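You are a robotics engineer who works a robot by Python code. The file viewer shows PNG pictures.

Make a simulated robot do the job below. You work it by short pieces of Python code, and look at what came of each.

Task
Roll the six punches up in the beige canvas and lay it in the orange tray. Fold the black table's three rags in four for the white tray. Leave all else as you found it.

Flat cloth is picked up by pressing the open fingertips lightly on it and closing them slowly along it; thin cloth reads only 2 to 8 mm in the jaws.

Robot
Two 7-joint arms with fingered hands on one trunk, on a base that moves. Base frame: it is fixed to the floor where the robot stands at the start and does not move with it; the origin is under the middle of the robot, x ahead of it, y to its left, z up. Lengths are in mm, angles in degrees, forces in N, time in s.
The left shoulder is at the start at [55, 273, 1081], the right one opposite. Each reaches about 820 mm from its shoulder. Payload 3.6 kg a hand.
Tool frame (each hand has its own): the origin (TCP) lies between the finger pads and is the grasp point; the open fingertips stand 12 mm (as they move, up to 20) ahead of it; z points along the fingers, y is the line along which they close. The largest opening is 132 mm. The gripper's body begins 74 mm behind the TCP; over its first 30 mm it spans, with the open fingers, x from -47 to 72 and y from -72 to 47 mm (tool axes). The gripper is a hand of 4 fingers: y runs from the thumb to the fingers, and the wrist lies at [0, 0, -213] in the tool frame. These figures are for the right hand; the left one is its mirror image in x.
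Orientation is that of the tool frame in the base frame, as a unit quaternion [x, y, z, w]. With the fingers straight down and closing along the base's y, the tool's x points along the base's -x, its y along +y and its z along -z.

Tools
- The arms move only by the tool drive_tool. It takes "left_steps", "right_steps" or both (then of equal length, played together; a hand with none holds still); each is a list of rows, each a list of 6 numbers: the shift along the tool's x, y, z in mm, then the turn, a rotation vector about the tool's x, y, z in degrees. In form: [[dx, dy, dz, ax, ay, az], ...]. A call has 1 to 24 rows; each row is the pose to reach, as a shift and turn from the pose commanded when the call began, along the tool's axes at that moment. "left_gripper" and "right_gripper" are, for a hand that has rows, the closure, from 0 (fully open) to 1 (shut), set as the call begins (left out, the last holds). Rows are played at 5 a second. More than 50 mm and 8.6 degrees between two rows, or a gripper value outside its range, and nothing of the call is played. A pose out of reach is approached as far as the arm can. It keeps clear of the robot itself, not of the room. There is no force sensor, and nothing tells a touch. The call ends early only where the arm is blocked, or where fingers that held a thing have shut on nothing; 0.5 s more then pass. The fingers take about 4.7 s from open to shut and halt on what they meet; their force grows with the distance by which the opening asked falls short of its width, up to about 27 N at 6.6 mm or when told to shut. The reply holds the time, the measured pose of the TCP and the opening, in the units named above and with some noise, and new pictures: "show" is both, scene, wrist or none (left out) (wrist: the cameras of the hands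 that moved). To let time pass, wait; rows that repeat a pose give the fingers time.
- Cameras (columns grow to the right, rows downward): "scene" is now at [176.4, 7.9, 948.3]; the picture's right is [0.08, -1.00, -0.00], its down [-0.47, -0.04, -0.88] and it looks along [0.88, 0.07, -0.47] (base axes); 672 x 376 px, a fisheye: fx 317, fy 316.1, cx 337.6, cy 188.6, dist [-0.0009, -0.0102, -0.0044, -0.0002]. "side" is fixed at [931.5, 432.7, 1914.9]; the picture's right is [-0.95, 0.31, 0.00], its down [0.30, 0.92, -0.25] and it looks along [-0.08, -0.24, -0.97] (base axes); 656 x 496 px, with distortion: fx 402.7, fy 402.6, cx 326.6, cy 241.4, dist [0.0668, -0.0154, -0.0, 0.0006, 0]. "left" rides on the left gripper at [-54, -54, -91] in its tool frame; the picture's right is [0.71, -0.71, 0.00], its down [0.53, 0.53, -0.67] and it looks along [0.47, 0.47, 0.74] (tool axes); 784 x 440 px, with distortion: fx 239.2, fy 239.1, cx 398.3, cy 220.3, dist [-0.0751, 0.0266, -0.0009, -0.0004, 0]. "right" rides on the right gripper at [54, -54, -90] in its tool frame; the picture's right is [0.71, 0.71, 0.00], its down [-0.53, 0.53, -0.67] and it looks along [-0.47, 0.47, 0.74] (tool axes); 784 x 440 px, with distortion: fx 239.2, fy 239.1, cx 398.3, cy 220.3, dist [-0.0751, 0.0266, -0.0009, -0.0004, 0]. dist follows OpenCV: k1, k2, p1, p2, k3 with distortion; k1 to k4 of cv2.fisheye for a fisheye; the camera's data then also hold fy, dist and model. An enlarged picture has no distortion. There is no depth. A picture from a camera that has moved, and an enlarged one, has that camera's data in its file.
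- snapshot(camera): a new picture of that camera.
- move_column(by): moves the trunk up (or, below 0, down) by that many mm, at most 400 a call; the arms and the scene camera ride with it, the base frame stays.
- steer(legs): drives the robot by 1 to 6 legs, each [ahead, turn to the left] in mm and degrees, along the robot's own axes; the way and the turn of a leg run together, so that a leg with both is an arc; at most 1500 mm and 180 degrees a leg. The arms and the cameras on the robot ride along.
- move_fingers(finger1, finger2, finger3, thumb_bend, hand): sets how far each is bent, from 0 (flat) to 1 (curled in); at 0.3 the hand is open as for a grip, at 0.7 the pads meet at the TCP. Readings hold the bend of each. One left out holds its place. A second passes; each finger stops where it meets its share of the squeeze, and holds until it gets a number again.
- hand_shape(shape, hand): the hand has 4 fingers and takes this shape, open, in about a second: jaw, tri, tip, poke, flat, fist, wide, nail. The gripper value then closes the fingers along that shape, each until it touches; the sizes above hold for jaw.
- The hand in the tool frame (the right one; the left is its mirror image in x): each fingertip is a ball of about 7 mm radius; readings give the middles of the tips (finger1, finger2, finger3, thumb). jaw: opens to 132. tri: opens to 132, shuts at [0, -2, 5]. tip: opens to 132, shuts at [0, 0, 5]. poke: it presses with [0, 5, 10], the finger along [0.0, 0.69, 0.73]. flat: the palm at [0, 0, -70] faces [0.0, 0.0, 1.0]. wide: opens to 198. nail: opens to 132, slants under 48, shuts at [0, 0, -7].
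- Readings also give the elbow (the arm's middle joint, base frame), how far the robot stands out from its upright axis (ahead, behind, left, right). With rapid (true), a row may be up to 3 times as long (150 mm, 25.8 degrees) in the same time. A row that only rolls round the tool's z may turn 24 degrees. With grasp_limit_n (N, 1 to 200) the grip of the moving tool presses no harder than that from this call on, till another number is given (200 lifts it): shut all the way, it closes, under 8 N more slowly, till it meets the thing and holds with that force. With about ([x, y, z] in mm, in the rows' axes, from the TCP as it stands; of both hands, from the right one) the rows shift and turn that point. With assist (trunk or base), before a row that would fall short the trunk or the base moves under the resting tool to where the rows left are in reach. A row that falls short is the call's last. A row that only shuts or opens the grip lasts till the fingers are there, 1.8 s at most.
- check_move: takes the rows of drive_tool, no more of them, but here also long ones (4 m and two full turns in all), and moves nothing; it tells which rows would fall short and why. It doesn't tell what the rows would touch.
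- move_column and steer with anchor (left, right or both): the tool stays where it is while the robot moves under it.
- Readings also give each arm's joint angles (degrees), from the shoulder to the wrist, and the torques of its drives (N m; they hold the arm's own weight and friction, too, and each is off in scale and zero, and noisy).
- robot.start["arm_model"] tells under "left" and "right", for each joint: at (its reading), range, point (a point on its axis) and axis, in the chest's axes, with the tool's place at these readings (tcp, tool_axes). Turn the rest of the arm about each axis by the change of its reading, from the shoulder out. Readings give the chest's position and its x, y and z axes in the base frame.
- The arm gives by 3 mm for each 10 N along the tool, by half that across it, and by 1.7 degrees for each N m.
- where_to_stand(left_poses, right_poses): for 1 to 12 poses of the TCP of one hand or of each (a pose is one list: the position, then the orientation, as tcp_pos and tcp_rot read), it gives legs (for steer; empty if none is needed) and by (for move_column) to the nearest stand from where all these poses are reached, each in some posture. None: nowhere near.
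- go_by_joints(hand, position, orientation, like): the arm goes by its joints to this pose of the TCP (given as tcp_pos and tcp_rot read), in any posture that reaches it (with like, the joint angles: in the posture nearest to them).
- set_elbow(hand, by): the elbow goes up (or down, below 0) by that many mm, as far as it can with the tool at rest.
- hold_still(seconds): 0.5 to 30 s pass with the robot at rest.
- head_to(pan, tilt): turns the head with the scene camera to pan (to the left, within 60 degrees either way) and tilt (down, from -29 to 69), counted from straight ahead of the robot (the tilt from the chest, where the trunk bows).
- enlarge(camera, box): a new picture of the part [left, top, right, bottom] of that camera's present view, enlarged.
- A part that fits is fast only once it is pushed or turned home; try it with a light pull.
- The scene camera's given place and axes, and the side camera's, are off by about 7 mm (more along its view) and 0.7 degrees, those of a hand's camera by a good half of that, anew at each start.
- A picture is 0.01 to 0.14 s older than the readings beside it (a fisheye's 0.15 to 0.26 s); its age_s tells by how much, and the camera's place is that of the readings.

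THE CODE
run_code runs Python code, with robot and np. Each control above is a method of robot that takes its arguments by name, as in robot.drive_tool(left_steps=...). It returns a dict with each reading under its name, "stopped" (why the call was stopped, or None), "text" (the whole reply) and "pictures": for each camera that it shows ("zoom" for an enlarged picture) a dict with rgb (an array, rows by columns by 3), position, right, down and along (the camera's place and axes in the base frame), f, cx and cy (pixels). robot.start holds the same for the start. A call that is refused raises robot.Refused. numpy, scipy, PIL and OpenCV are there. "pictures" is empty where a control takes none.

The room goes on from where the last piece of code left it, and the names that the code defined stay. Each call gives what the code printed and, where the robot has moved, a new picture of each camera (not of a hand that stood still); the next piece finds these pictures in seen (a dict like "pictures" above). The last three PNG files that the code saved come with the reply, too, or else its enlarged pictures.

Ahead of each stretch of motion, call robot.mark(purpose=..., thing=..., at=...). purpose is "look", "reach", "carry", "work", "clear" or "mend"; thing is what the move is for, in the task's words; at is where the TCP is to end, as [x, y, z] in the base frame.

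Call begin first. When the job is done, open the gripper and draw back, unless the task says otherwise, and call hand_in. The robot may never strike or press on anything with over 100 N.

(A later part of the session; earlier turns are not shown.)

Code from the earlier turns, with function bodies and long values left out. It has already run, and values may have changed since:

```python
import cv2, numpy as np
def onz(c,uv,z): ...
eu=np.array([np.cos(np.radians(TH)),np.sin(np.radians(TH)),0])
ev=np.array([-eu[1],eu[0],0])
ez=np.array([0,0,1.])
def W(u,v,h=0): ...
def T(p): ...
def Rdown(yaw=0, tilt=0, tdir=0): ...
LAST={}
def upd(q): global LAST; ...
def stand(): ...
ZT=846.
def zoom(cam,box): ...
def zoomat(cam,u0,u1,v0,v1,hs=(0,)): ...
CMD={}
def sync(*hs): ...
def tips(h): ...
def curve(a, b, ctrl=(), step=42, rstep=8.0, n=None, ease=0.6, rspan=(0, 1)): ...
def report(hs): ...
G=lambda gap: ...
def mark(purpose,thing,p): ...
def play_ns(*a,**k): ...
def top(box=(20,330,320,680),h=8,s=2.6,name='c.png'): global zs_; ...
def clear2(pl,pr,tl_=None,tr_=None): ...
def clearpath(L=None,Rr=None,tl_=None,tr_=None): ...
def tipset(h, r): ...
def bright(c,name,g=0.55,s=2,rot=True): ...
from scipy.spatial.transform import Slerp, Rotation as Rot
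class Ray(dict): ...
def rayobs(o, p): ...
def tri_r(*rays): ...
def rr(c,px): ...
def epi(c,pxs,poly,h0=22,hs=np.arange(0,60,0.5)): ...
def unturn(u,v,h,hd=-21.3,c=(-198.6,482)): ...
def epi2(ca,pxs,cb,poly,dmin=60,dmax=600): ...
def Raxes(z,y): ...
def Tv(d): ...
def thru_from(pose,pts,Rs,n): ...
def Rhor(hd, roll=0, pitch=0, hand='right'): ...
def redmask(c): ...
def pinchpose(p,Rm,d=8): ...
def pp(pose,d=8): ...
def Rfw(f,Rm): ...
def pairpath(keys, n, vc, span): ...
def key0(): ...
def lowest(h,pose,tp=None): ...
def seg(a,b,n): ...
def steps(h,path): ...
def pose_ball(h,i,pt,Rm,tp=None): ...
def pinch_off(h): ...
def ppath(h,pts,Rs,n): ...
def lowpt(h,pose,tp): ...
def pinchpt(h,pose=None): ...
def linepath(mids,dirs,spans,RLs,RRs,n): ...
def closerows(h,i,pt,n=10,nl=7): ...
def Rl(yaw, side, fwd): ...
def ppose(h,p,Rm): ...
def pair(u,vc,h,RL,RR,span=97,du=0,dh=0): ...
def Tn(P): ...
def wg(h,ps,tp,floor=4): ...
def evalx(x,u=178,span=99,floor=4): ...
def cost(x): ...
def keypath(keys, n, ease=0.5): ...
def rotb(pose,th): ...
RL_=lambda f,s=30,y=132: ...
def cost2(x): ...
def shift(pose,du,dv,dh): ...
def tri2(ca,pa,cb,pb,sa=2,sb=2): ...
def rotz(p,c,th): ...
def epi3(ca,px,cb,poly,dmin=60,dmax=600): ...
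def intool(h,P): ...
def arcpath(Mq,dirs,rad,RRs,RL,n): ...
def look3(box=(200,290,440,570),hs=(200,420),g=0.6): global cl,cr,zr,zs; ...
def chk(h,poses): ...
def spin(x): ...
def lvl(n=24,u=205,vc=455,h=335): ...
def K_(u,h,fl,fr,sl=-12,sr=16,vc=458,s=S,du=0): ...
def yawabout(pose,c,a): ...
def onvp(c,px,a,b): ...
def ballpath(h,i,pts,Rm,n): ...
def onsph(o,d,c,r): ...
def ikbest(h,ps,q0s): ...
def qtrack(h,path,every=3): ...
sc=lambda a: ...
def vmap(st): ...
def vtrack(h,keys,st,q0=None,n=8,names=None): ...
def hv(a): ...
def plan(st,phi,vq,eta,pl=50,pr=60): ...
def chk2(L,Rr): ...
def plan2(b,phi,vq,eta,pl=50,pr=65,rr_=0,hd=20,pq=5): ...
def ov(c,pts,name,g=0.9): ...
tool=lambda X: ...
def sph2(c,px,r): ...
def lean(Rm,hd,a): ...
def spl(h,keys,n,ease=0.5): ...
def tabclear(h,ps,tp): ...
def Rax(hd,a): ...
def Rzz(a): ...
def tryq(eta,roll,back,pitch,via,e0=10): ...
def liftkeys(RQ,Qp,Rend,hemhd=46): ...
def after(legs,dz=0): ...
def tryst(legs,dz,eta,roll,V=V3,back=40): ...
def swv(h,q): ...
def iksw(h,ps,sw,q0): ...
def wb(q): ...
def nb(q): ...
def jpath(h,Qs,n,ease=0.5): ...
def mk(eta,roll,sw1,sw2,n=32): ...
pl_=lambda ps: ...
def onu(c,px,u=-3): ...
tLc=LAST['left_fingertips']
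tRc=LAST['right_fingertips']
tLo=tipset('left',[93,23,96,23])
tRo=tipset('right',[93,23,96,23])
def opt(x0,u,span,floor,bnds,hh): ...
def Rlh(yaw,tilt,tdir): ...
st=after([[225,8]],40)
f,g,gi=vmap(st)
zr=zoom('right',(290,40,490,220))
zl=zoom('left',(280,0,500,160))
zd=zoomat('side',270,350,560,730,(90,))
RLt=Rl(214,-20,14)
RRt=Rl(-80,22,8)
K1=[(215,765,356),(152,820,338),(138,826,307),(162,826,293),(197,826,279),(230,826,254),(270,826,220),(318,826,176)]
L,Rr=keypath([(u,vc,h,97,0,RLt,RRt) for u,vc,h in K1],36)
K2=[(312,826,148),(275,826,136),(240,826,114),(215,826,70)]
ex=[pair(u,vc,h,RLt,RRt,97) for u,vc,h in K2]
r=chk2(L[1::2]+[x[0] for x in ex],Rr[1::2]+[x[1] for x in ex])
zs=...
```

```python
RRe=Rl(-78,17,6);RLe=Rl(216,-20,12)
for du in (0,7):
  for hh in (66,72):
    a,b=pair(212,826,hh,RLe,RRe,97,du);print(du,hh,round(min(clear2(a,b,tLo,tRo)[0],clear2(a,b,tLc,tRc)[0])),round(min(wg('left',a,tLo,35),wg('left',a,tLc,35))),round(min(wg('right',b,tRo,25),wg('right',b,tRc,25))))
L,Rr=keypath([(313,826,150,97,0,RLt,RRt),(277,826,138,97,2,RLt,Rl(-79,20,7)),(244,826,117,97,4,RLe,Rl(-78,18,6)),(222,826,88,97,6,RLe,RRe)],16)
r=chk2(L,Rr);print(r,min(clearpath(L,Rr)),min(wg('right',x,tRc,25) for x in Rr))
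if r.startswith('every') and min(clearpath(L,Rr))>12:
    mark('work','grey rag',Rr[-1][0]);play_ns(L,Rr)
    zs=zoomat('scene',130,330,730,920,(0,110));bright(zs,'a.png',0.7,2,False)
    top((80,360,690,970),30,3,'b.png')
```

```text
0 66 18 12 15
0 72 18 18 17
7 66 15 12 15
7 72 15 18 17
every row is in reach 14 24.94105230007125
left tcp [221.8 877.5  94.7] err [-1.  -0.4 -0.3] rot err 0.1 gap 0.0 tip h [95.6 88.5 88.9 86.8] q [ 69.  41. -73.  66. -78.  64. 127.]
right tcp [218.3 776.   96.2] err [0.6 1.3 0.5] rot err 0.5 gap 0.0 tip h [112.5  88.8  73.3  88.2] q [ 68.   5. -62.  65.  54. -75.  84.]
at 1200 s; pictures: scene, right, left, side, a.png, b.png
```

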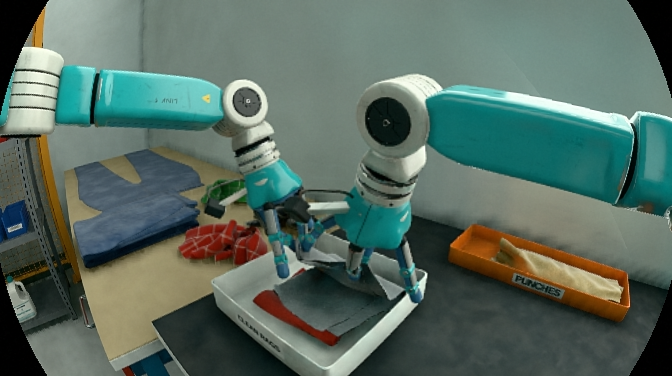

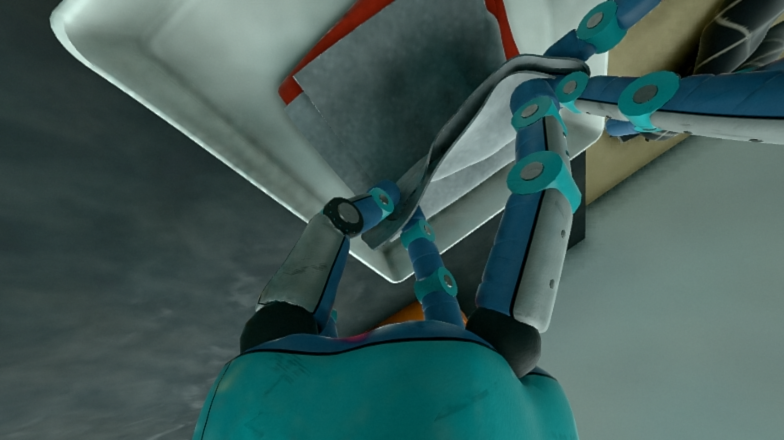

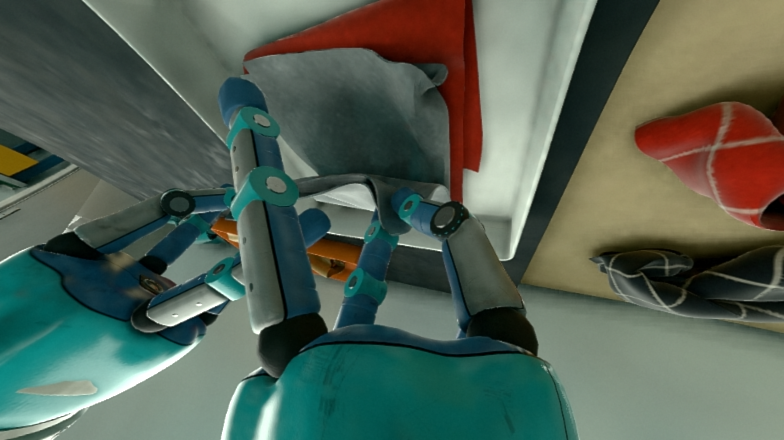

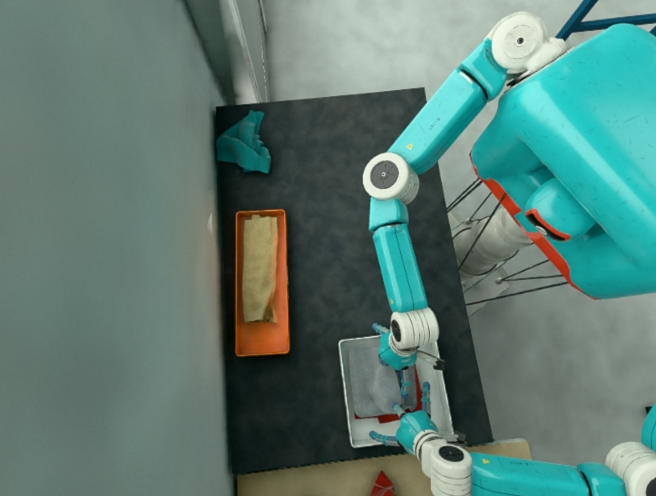

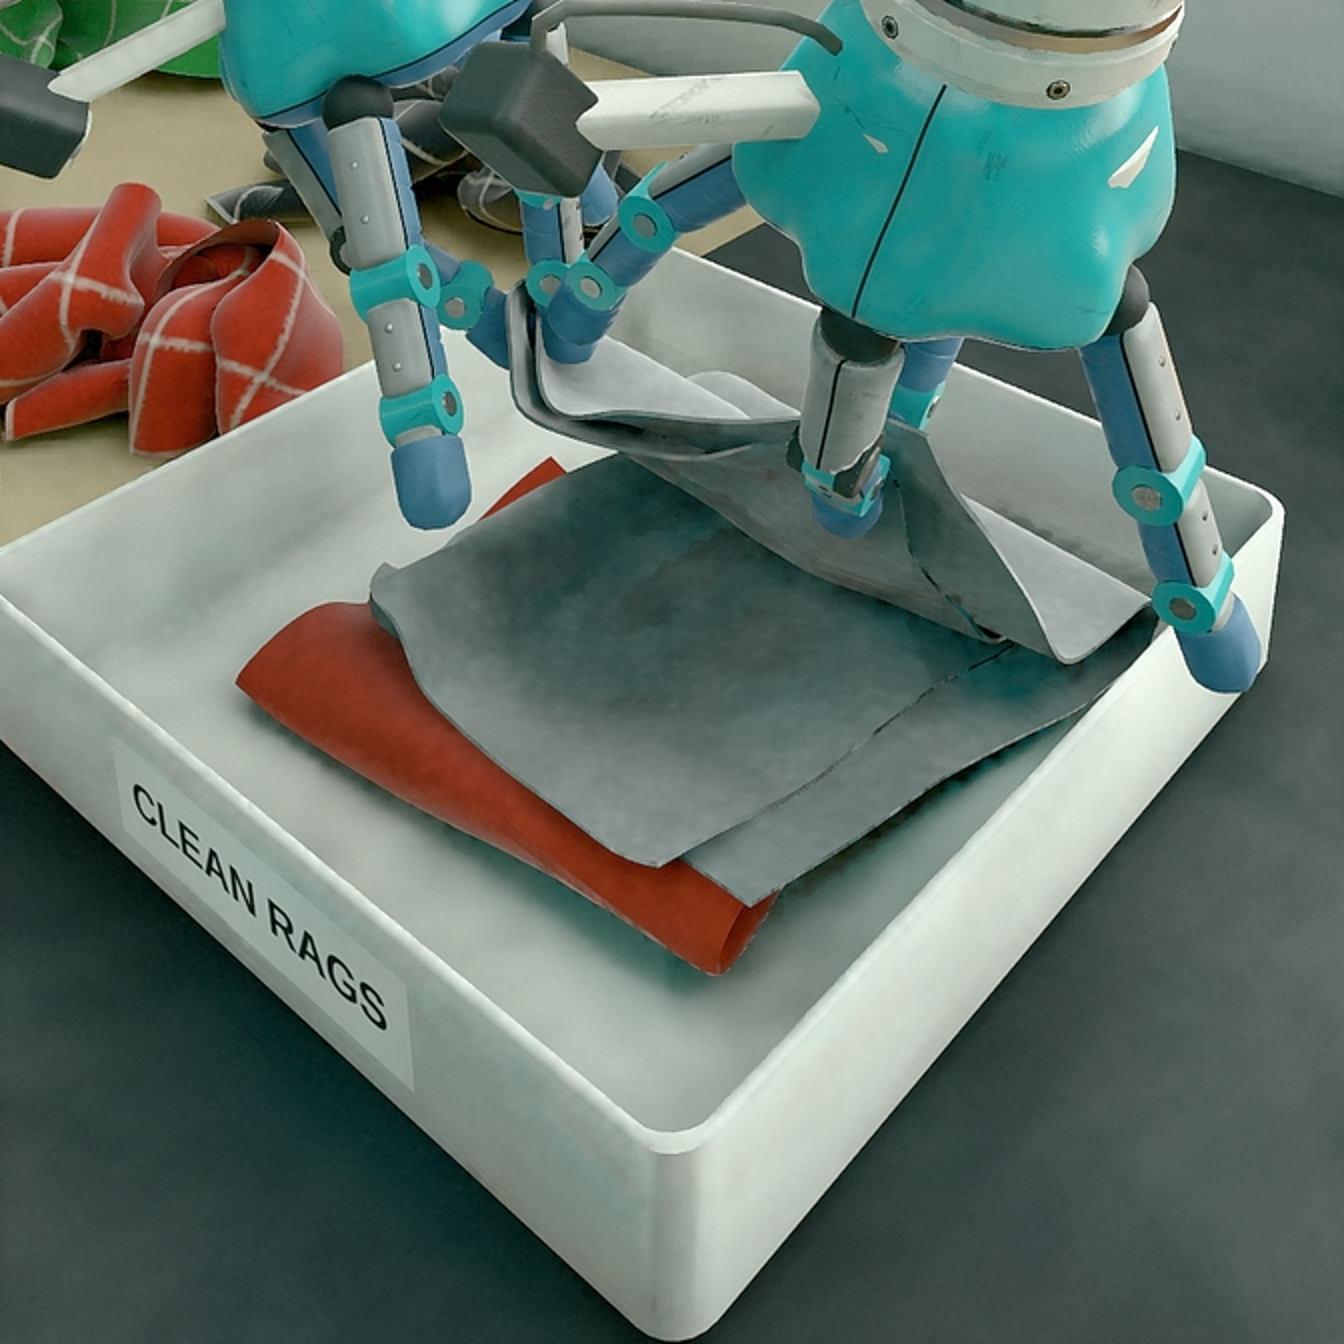

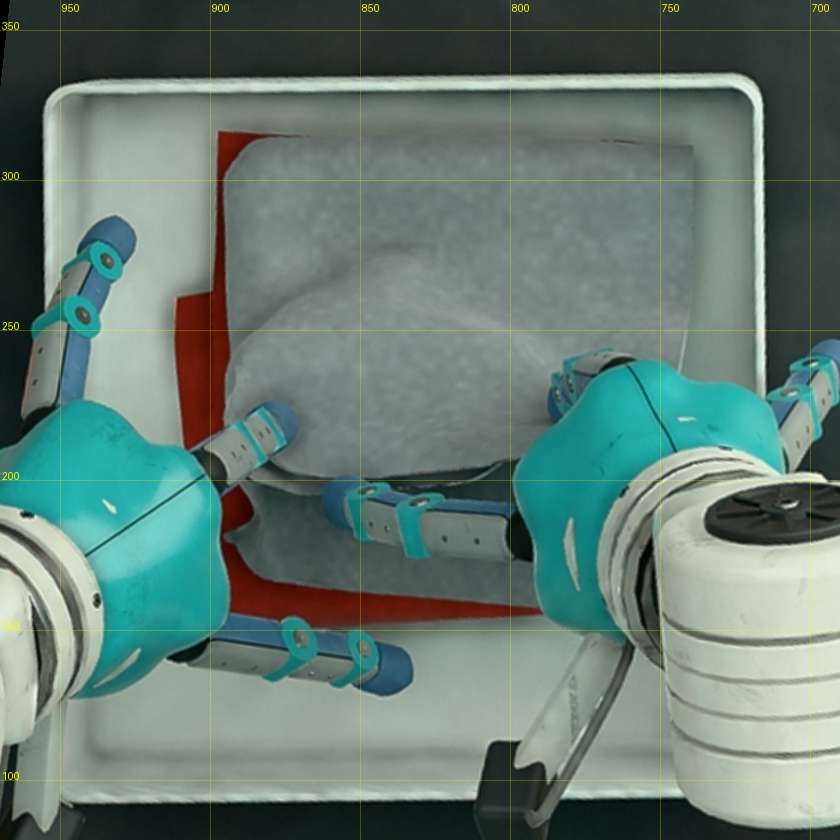

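```python
L,Rr=keypath([(204,828,77,97,6,RLe,RRe),(188,829,69,97,6,RLe,RRe)],7)
print(chk2(L,Rr),min(clearpath(L,Rr)),min(wg('right',x,tRc,25) for x in Rr),min(wg('left',x,tLc,35) for x in L),wg('left',L[-1],tLo,35),wg('right',Rr[-1],tRo,25))
play_ns(L,Rr)
zs=zoomat('scene',130,330,730,920,(0,110));bright(zs,'a.png',0.7,2,False)
top((80,360,690,970),30,3,'b.png')
```

```text
every row is in reach 21 13.034234012858061 21.632955651682437 15.043377736897583 23.818467833495788
left tcp [188.4 880.7  76.1] err [-0.5 -0.2  0.1] rot err 0.1 gap 0.0 tip h [77.1 70.  70.2 68.2] q [ 65.  46. -74.  75. -80.  60. 130.]
right tcp [183.9 779.2  77.3] err [0.2 1.5 0.6] rot err 0.5 gap 0.0 tip h [93.6 69.9 54.4 69.3] q [ 66.   2. -64.  67.  51. -75.  88.]
at 1202 s; pictures: scene, right, left, side, a.png, b.png
```

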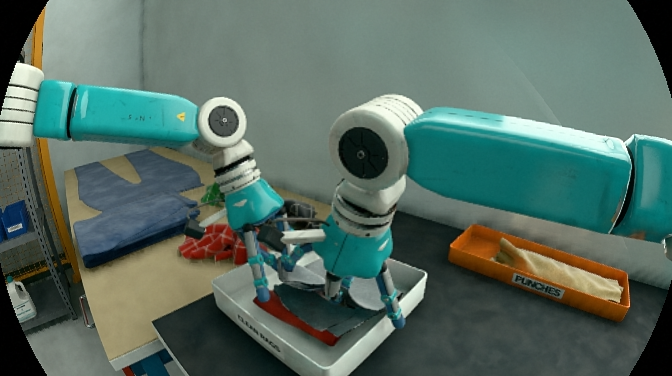

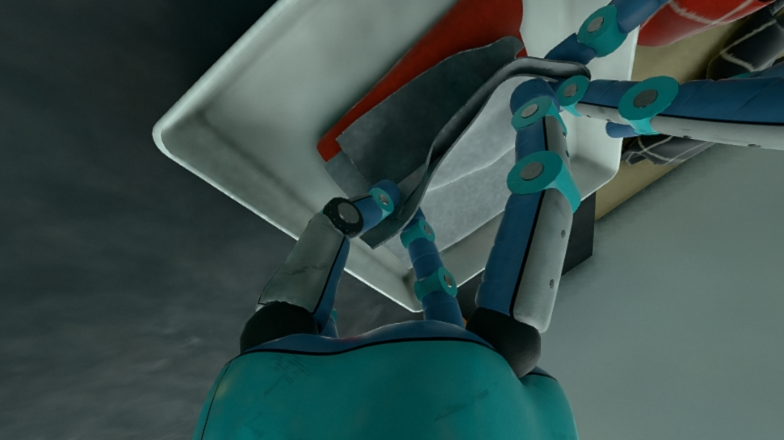

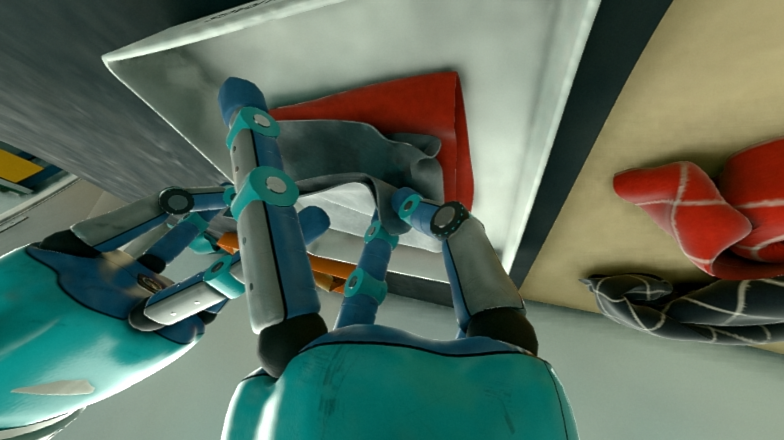

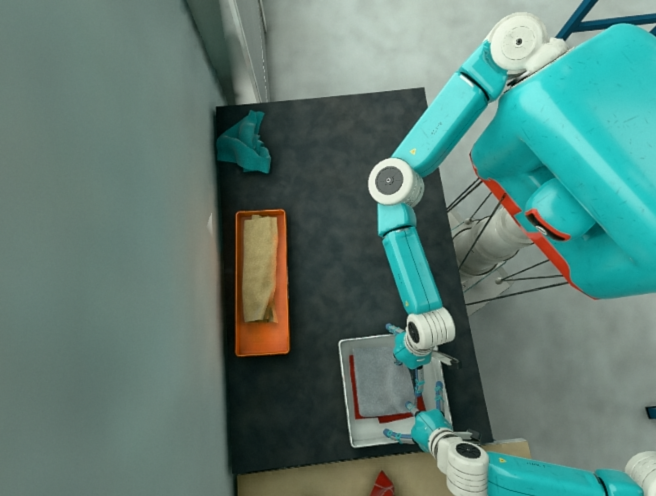

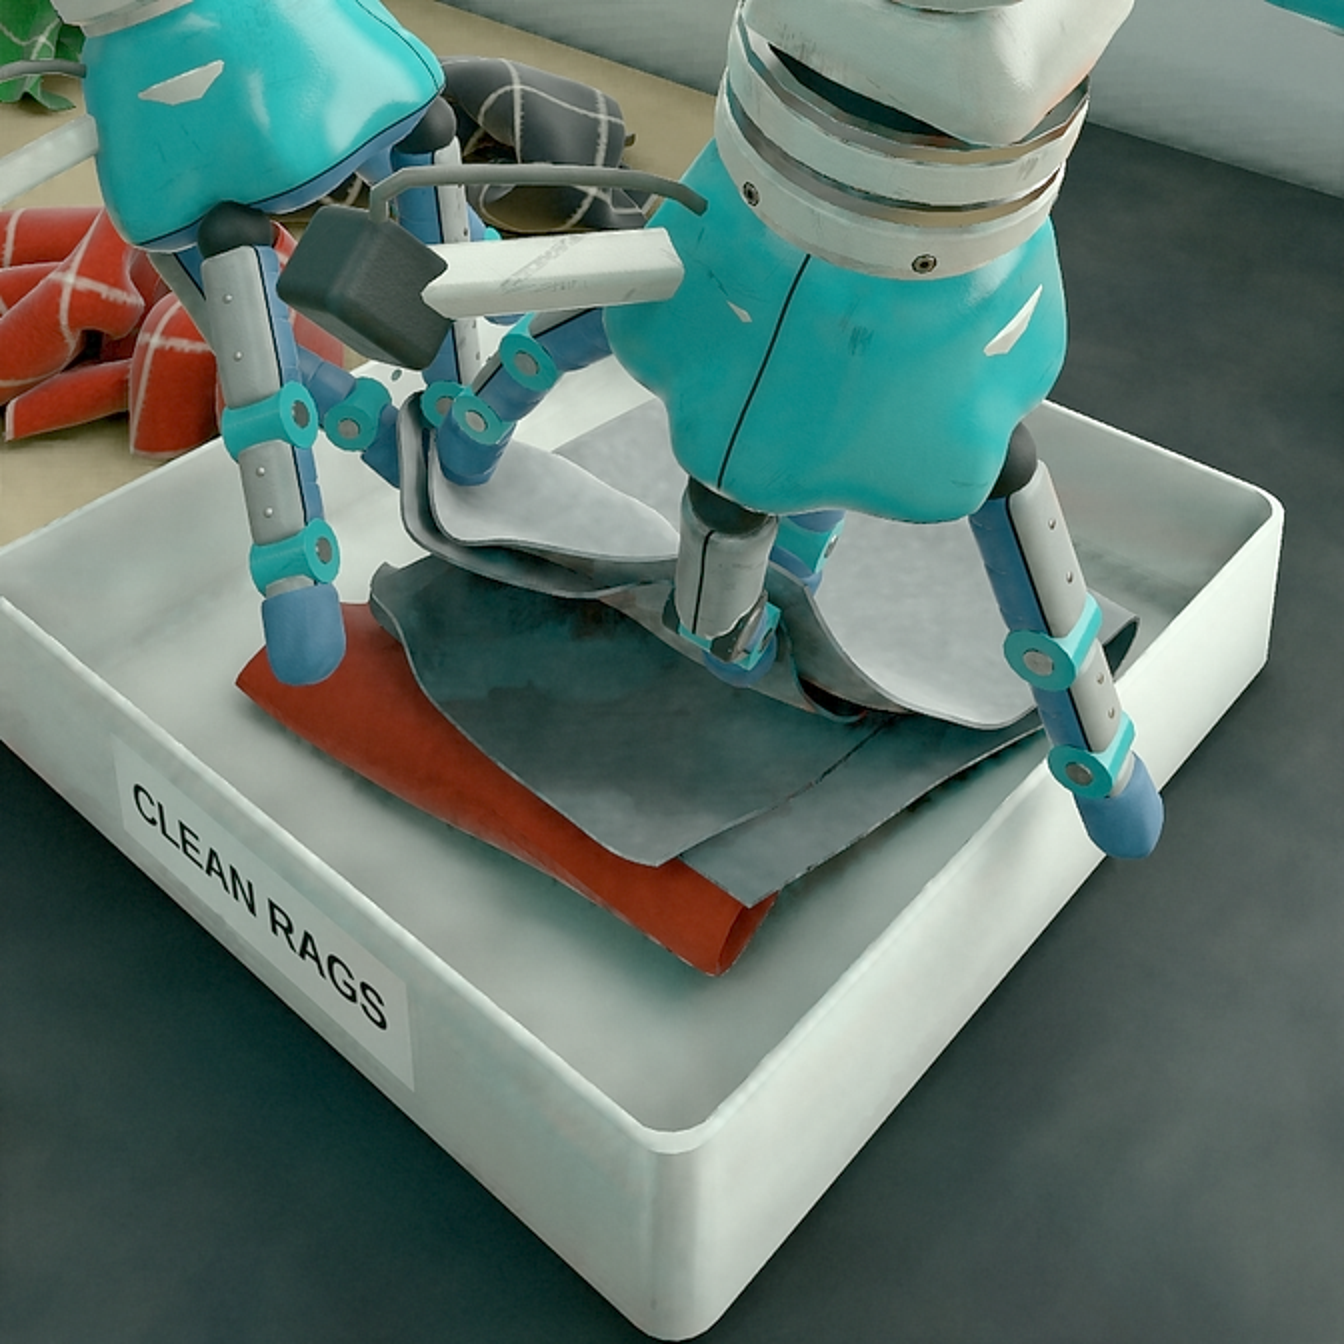

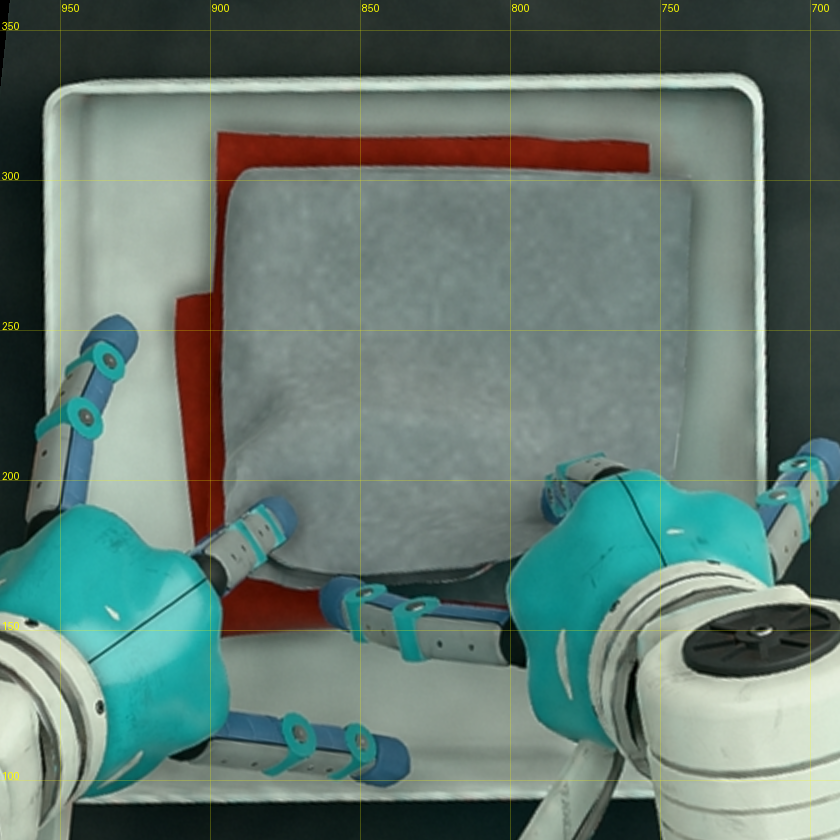

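```python
pl,pr=CMD['left'],CMD['right']
offs=[(0,0,0)]*4+[(-2,0,2),(-5,0,6),(-9,1,13),(-14,2,23),(-18,4,36),(-20,8,54),(-20,14,78),(-18,22,104),(-15,30,125)]
L=[shift(pl,a,b,c) for a,b,c in offs];Rr=[shift(pr,a,-b*1.5,c) for a,b,c in offs]
print(chk2(L[4:],Rr[4:]),clearpath(L,Rr,tLo,tRo))
mark('clear','grey rag',Rr[-1][0]);play_ns(L,Rr,gl=G(32),gr=G(32))
zs=zoomat('scene',130,330,730,920,(0,80));bright(zs,'a.png',0.7,2,False)
top((80,360,690,970),30,3,'b.png')
```

```text
every row is in reach [15, 15, 15, 15, 15, 15, 16, 17, 18, 22, 29, 41, 55]
left tcp [173.8 910.9 200.8] err [-0.1  0.  -0.2] rot err 0.1 gap 32.4 tip h [208.8 204.9 207.  187.5] q [ 73.  57. -69.  82. -73.  72. 132.]
right tcp [169.3 733.7 201.8] err [0.6 1.  0.1] rot err 0.5 gap 32.8 tip h [237.1 200.7 185.1 193.3] q [ 72.  12. -56.  90.  58. -92.  97.]
at 1206 s; pictures: scene, right, left, side, a.png, b.png
```

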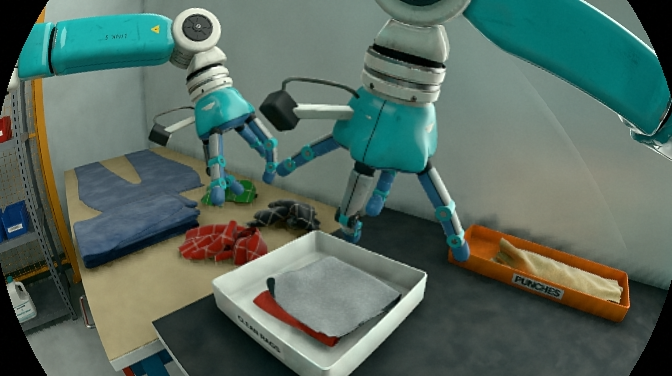

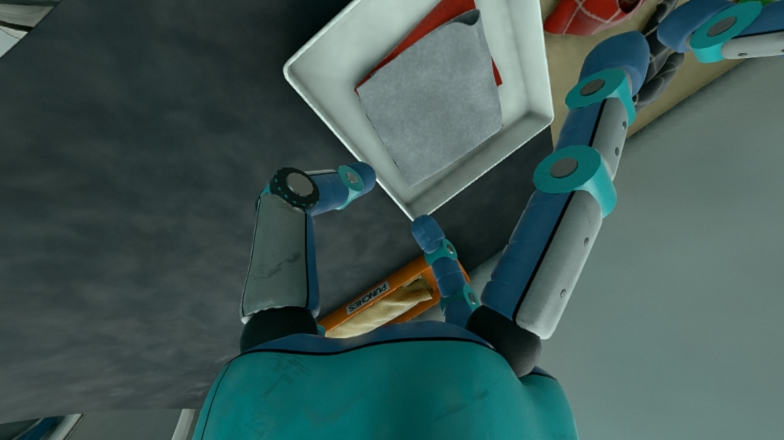

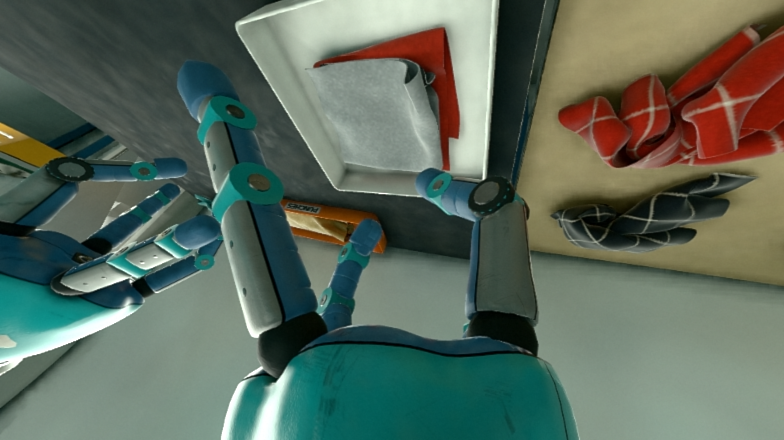

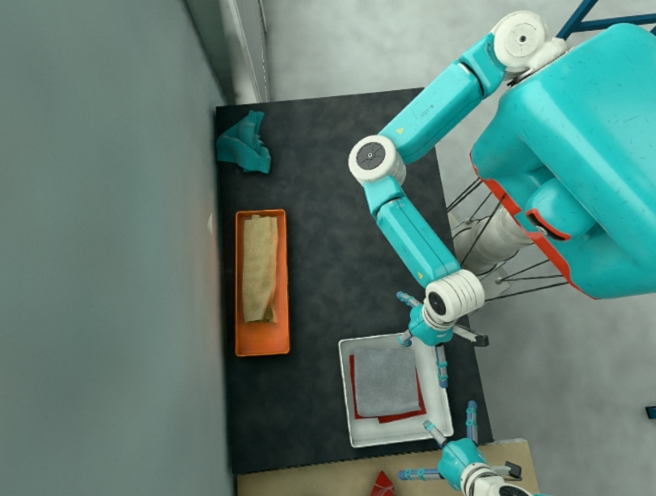

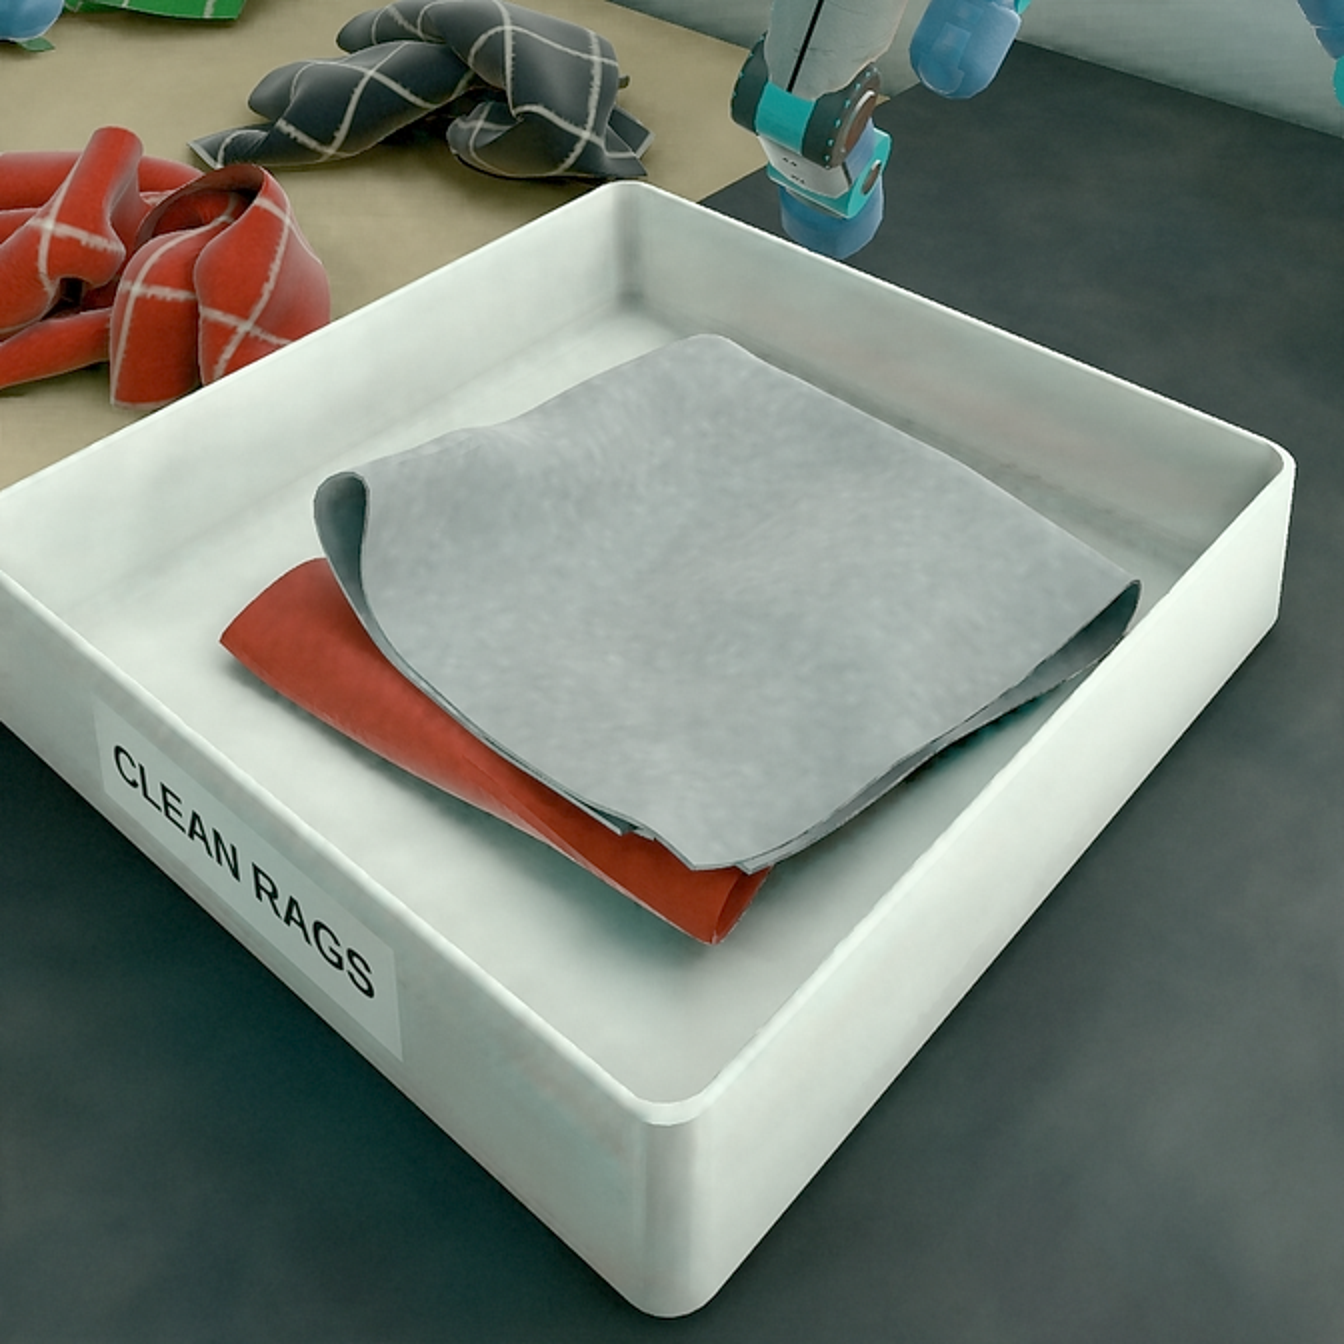

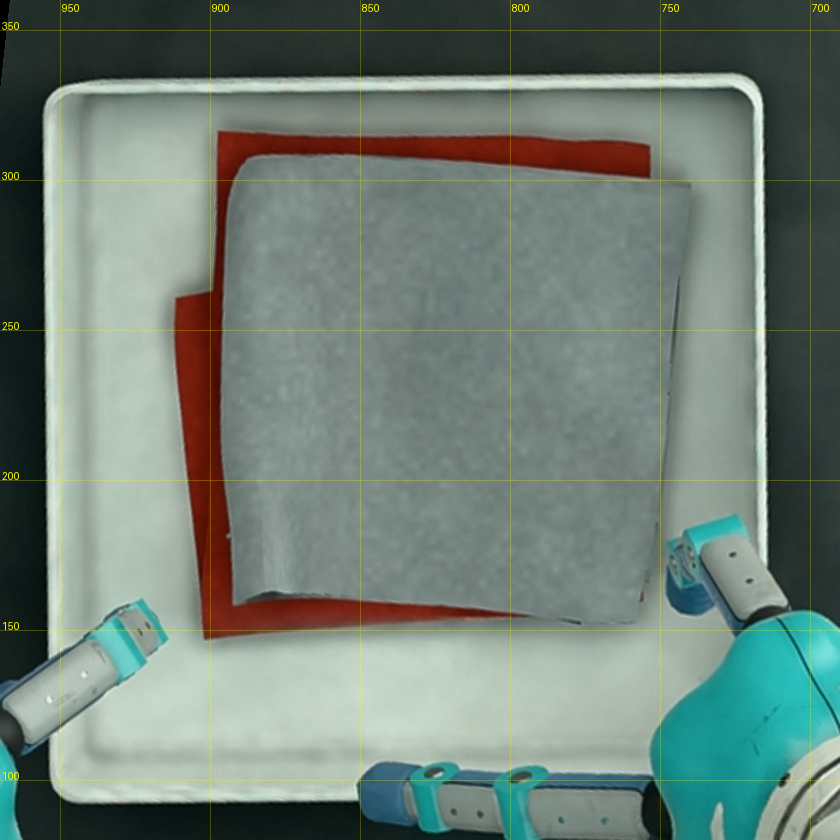

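```python
mark('look','teal rag',CMD['right'][0])
upd(robot.head_to(pan=-56,tilt=24))
zs=zoomat('scene',450,613,30,260,(0,50));bright(zs,'a.png',0.6,2,False)
top((430,620,10,280),3,4.5,'b.png')
zd=zoomat('side',450,613,30,260,(0,40));bright(zd,'c.png',0.6,2,False)
```

```text
at 1208 s; pictures: scene, side, a.png, b.png, c.png
```

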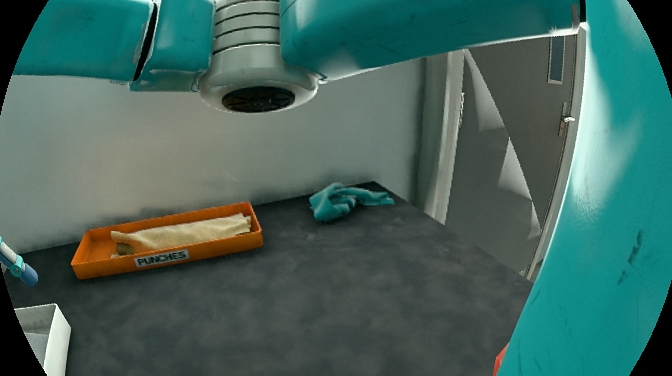

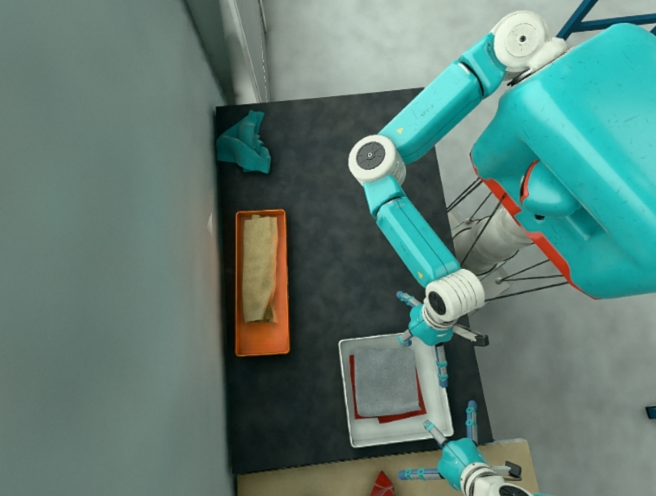

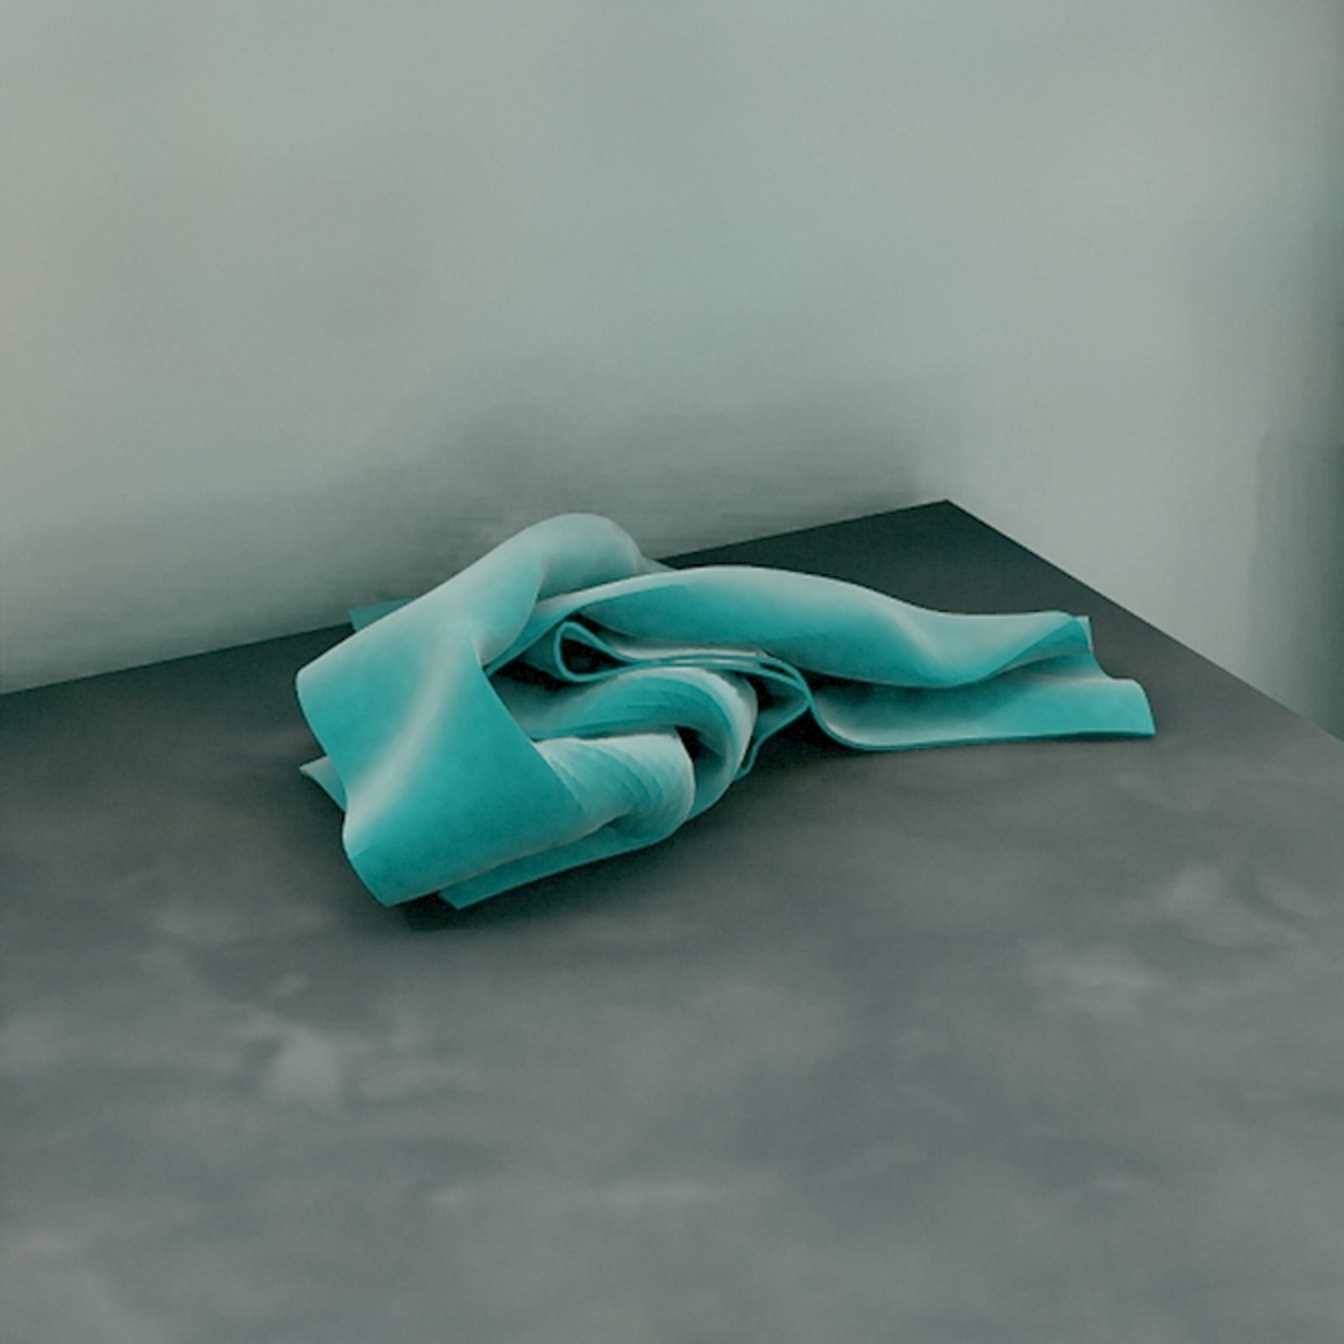

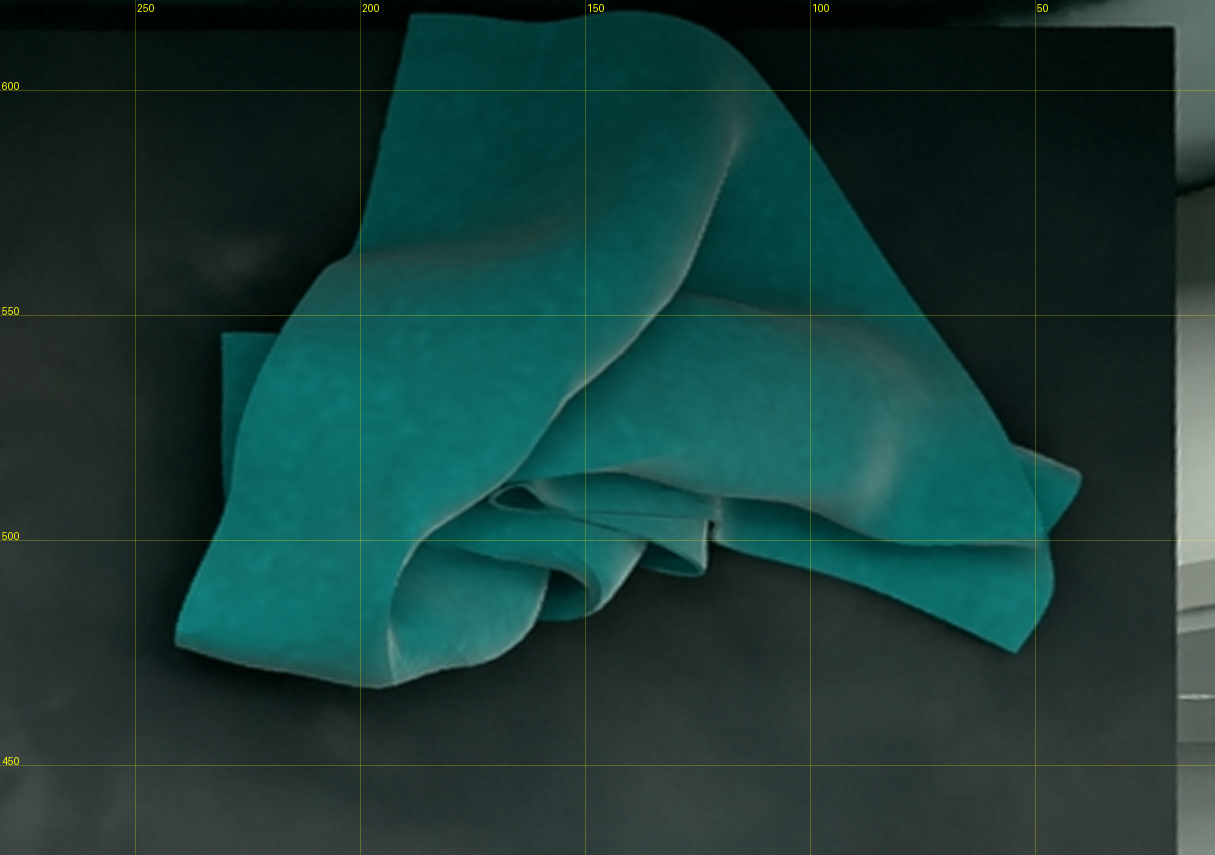

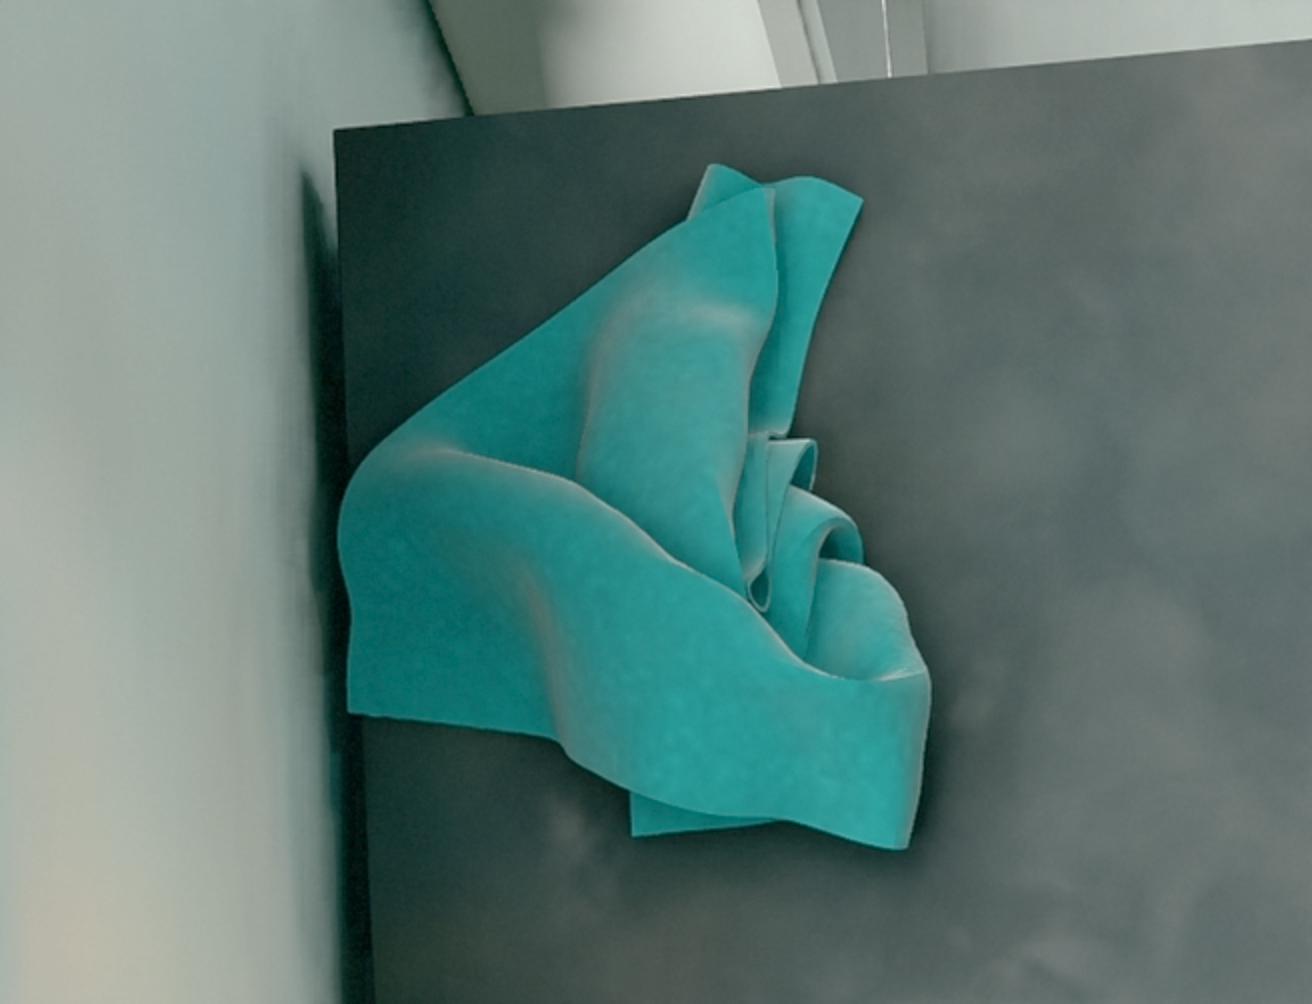

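```python
for nm,a,b in [('corner',(1153,736),(862,200)),('arch',(1135,680),(812,178)),('lobe',(1088,618),(712,164)),('upper tip',(1075,617),(770,188)),('hem kink',(815,712),(785,432)),('upper sag',(955,686),(770,315)),('c2',(301,768),(633,835)),('hem pt',(298,675),(565,752)),('hem fold',(388,905),(905,848))]:
    print(nm,tri2(zs,a,zd,b))
import linecache
hits=[n for n in range(380,560) if '11.5' in ''.join(linecache.getlines('code%d'%n))]
print(hits)
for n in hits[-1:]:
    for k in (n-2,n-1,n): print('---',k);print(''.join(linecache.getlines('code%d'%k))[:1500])
```

```text
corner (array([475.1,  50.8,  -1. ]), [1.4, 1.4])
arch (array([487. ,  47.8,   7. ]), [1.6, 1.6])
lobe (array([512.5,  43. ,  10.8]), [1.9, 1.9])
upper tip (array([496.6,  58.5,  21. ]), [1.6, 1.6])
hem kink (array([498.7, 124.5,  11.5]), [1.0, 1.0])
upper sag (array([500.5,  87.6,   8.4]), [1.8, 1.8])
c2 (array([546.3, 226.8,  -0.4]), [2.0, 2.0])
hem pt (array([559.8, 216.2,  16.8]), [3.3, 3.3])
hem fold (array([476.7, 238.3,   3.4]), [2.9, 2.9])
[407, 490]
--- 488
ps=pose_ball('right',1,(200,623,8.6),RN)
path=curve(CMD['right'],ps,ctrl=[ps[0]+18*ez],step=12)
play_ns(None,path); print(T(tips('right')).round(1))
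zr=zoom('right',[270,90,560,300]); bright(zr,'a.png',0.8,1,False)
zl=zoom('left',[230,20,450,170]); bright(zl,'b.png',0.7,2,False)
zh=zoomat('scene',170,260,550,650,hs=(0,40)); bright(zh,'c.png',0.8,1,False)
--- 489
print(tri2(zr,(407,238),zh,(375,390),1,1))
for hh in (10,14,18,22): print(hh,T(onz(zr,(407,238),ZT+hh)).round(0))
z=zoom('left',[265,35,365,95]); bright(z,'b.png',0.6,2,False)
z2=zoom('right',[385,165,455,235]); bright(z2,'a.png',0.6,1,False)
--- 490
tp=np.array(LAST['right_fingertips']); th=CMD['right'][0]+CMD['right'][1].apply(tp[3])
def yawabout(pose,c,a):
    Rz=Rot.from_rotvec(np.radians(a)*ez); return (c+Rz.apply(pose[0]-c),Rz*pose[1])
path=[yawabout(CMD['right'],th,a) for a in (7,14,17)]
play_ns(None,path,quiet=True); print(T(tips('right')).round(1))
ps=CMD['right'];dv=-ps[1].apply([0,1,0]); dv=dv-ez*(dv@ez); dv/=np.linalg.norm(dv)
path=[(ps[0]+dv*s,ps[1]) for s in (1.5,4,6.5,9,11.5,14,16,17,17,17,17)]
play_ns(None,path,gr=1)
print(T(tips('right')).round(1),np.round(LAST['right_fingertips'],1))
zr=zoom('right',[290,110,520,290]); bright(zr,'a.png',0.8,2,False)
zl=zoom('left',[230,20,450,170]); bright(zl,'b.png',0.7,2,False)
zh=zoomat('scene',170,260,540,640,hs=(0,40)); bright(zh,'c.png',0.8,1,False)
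at 1208 s; pictures: none, as the robot has not moved
```

```python
Rq=Rot.from_rotvec(np.radians(2.5)*np.cross(eu*hv(70)[0]+ev*hv(70)[1],ez))*Rdown(-20,2,-20)
tp40=tipset('right',[96,27,96,27])
inner=np.array([492,82,11.4]);tgt=pose_ball('right',1,inner+[0,0,45],Rq,tp40)
print([T(tgt[0]+Rq.apply(t)).round(0).tolist() for t in tp40])
Rr=curve(CMD['right'],tgt,ctrl=[W(300,520,215),W(440,120,210),tgt[0]+70*ez],step=45,rspan=(0,0.85))
print(len(Rr),steps('right',Rr));r=chk2(None,Rr+[pose_ball('right',1,inner,Rq,tp40)]);print(r);cp=np.array(LAST['chest position']);ca=LAST['chest axes'];qtrack('right',Rr,4)
if r.startswith('every'):
    mark('reach','teal rag',pose_ball('right',1,inner,Rq,tp40)[0]);play_ns(None,Rr,gr=G(40));print(T(tips('right')))
    zr=zoomat('right',465,525,25,110,(0,30));bright(zr,'a.png',0.7,2,False)
    zs=zoomat('scene',460,530,10,130,(0,70));bright(zs,'b.png',0.6,2,False)
```

```text
[[392.0, 89.0, 67.0], [492.0, 82.0, 56.0], [572.0, 23.0, 74.0], [474.0, 31.0, 54.0]]
20 (np.float64(44.2), np.float64(3.9))
every row is in reach
right 3 [239. 604. 206.] [ 64.  35. -51. 107.  68. -95.  79.] 0.0 elbow [273. 278. 332.] wrist [224. 552. 412.]
right 7 [308. 455. 204.] [ 54.  59. -44. 115.  79. -92.  49.] 0.0 elbow [265. 135. 355.] wrist [299. 416. 413.]
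right 11 [378. 294. 191.] [ 39.  81. -37. 108.  88. -85.   8.] 0.1 elbow [211.  29. 399.] wrist [370. 271. 402.]
right 15 [441. 146. 157.] [ 29.  89. -37.  88.  91. -77. -33.] 0.1 elbow [182.  -2. 415.] wrist [431. 137. 369.]
right 19 [482.  56.  61.] [ 28.  77. -40.  59.  89. -71. -58.] 0.2 elbow [196.  20. 356.] wrist [472.  50. 274.]
right tcp [482.8  57.7  59.9] err [ 0.3  1.2 -1.4] rot err 0.1 gap 40.4 tip h [66.5 55.8 72.8 54. ] q [ 28.  77. -40.  59.  89. -71. -58.]
[[392.   90.2  66.5]
 [492.1  82.4  55.8]
 [572.1  24.6  72.8]
 [473.8  32.6  54. ]]
at 1212 s; pictures: scene, right, side, a.png, b.png
```

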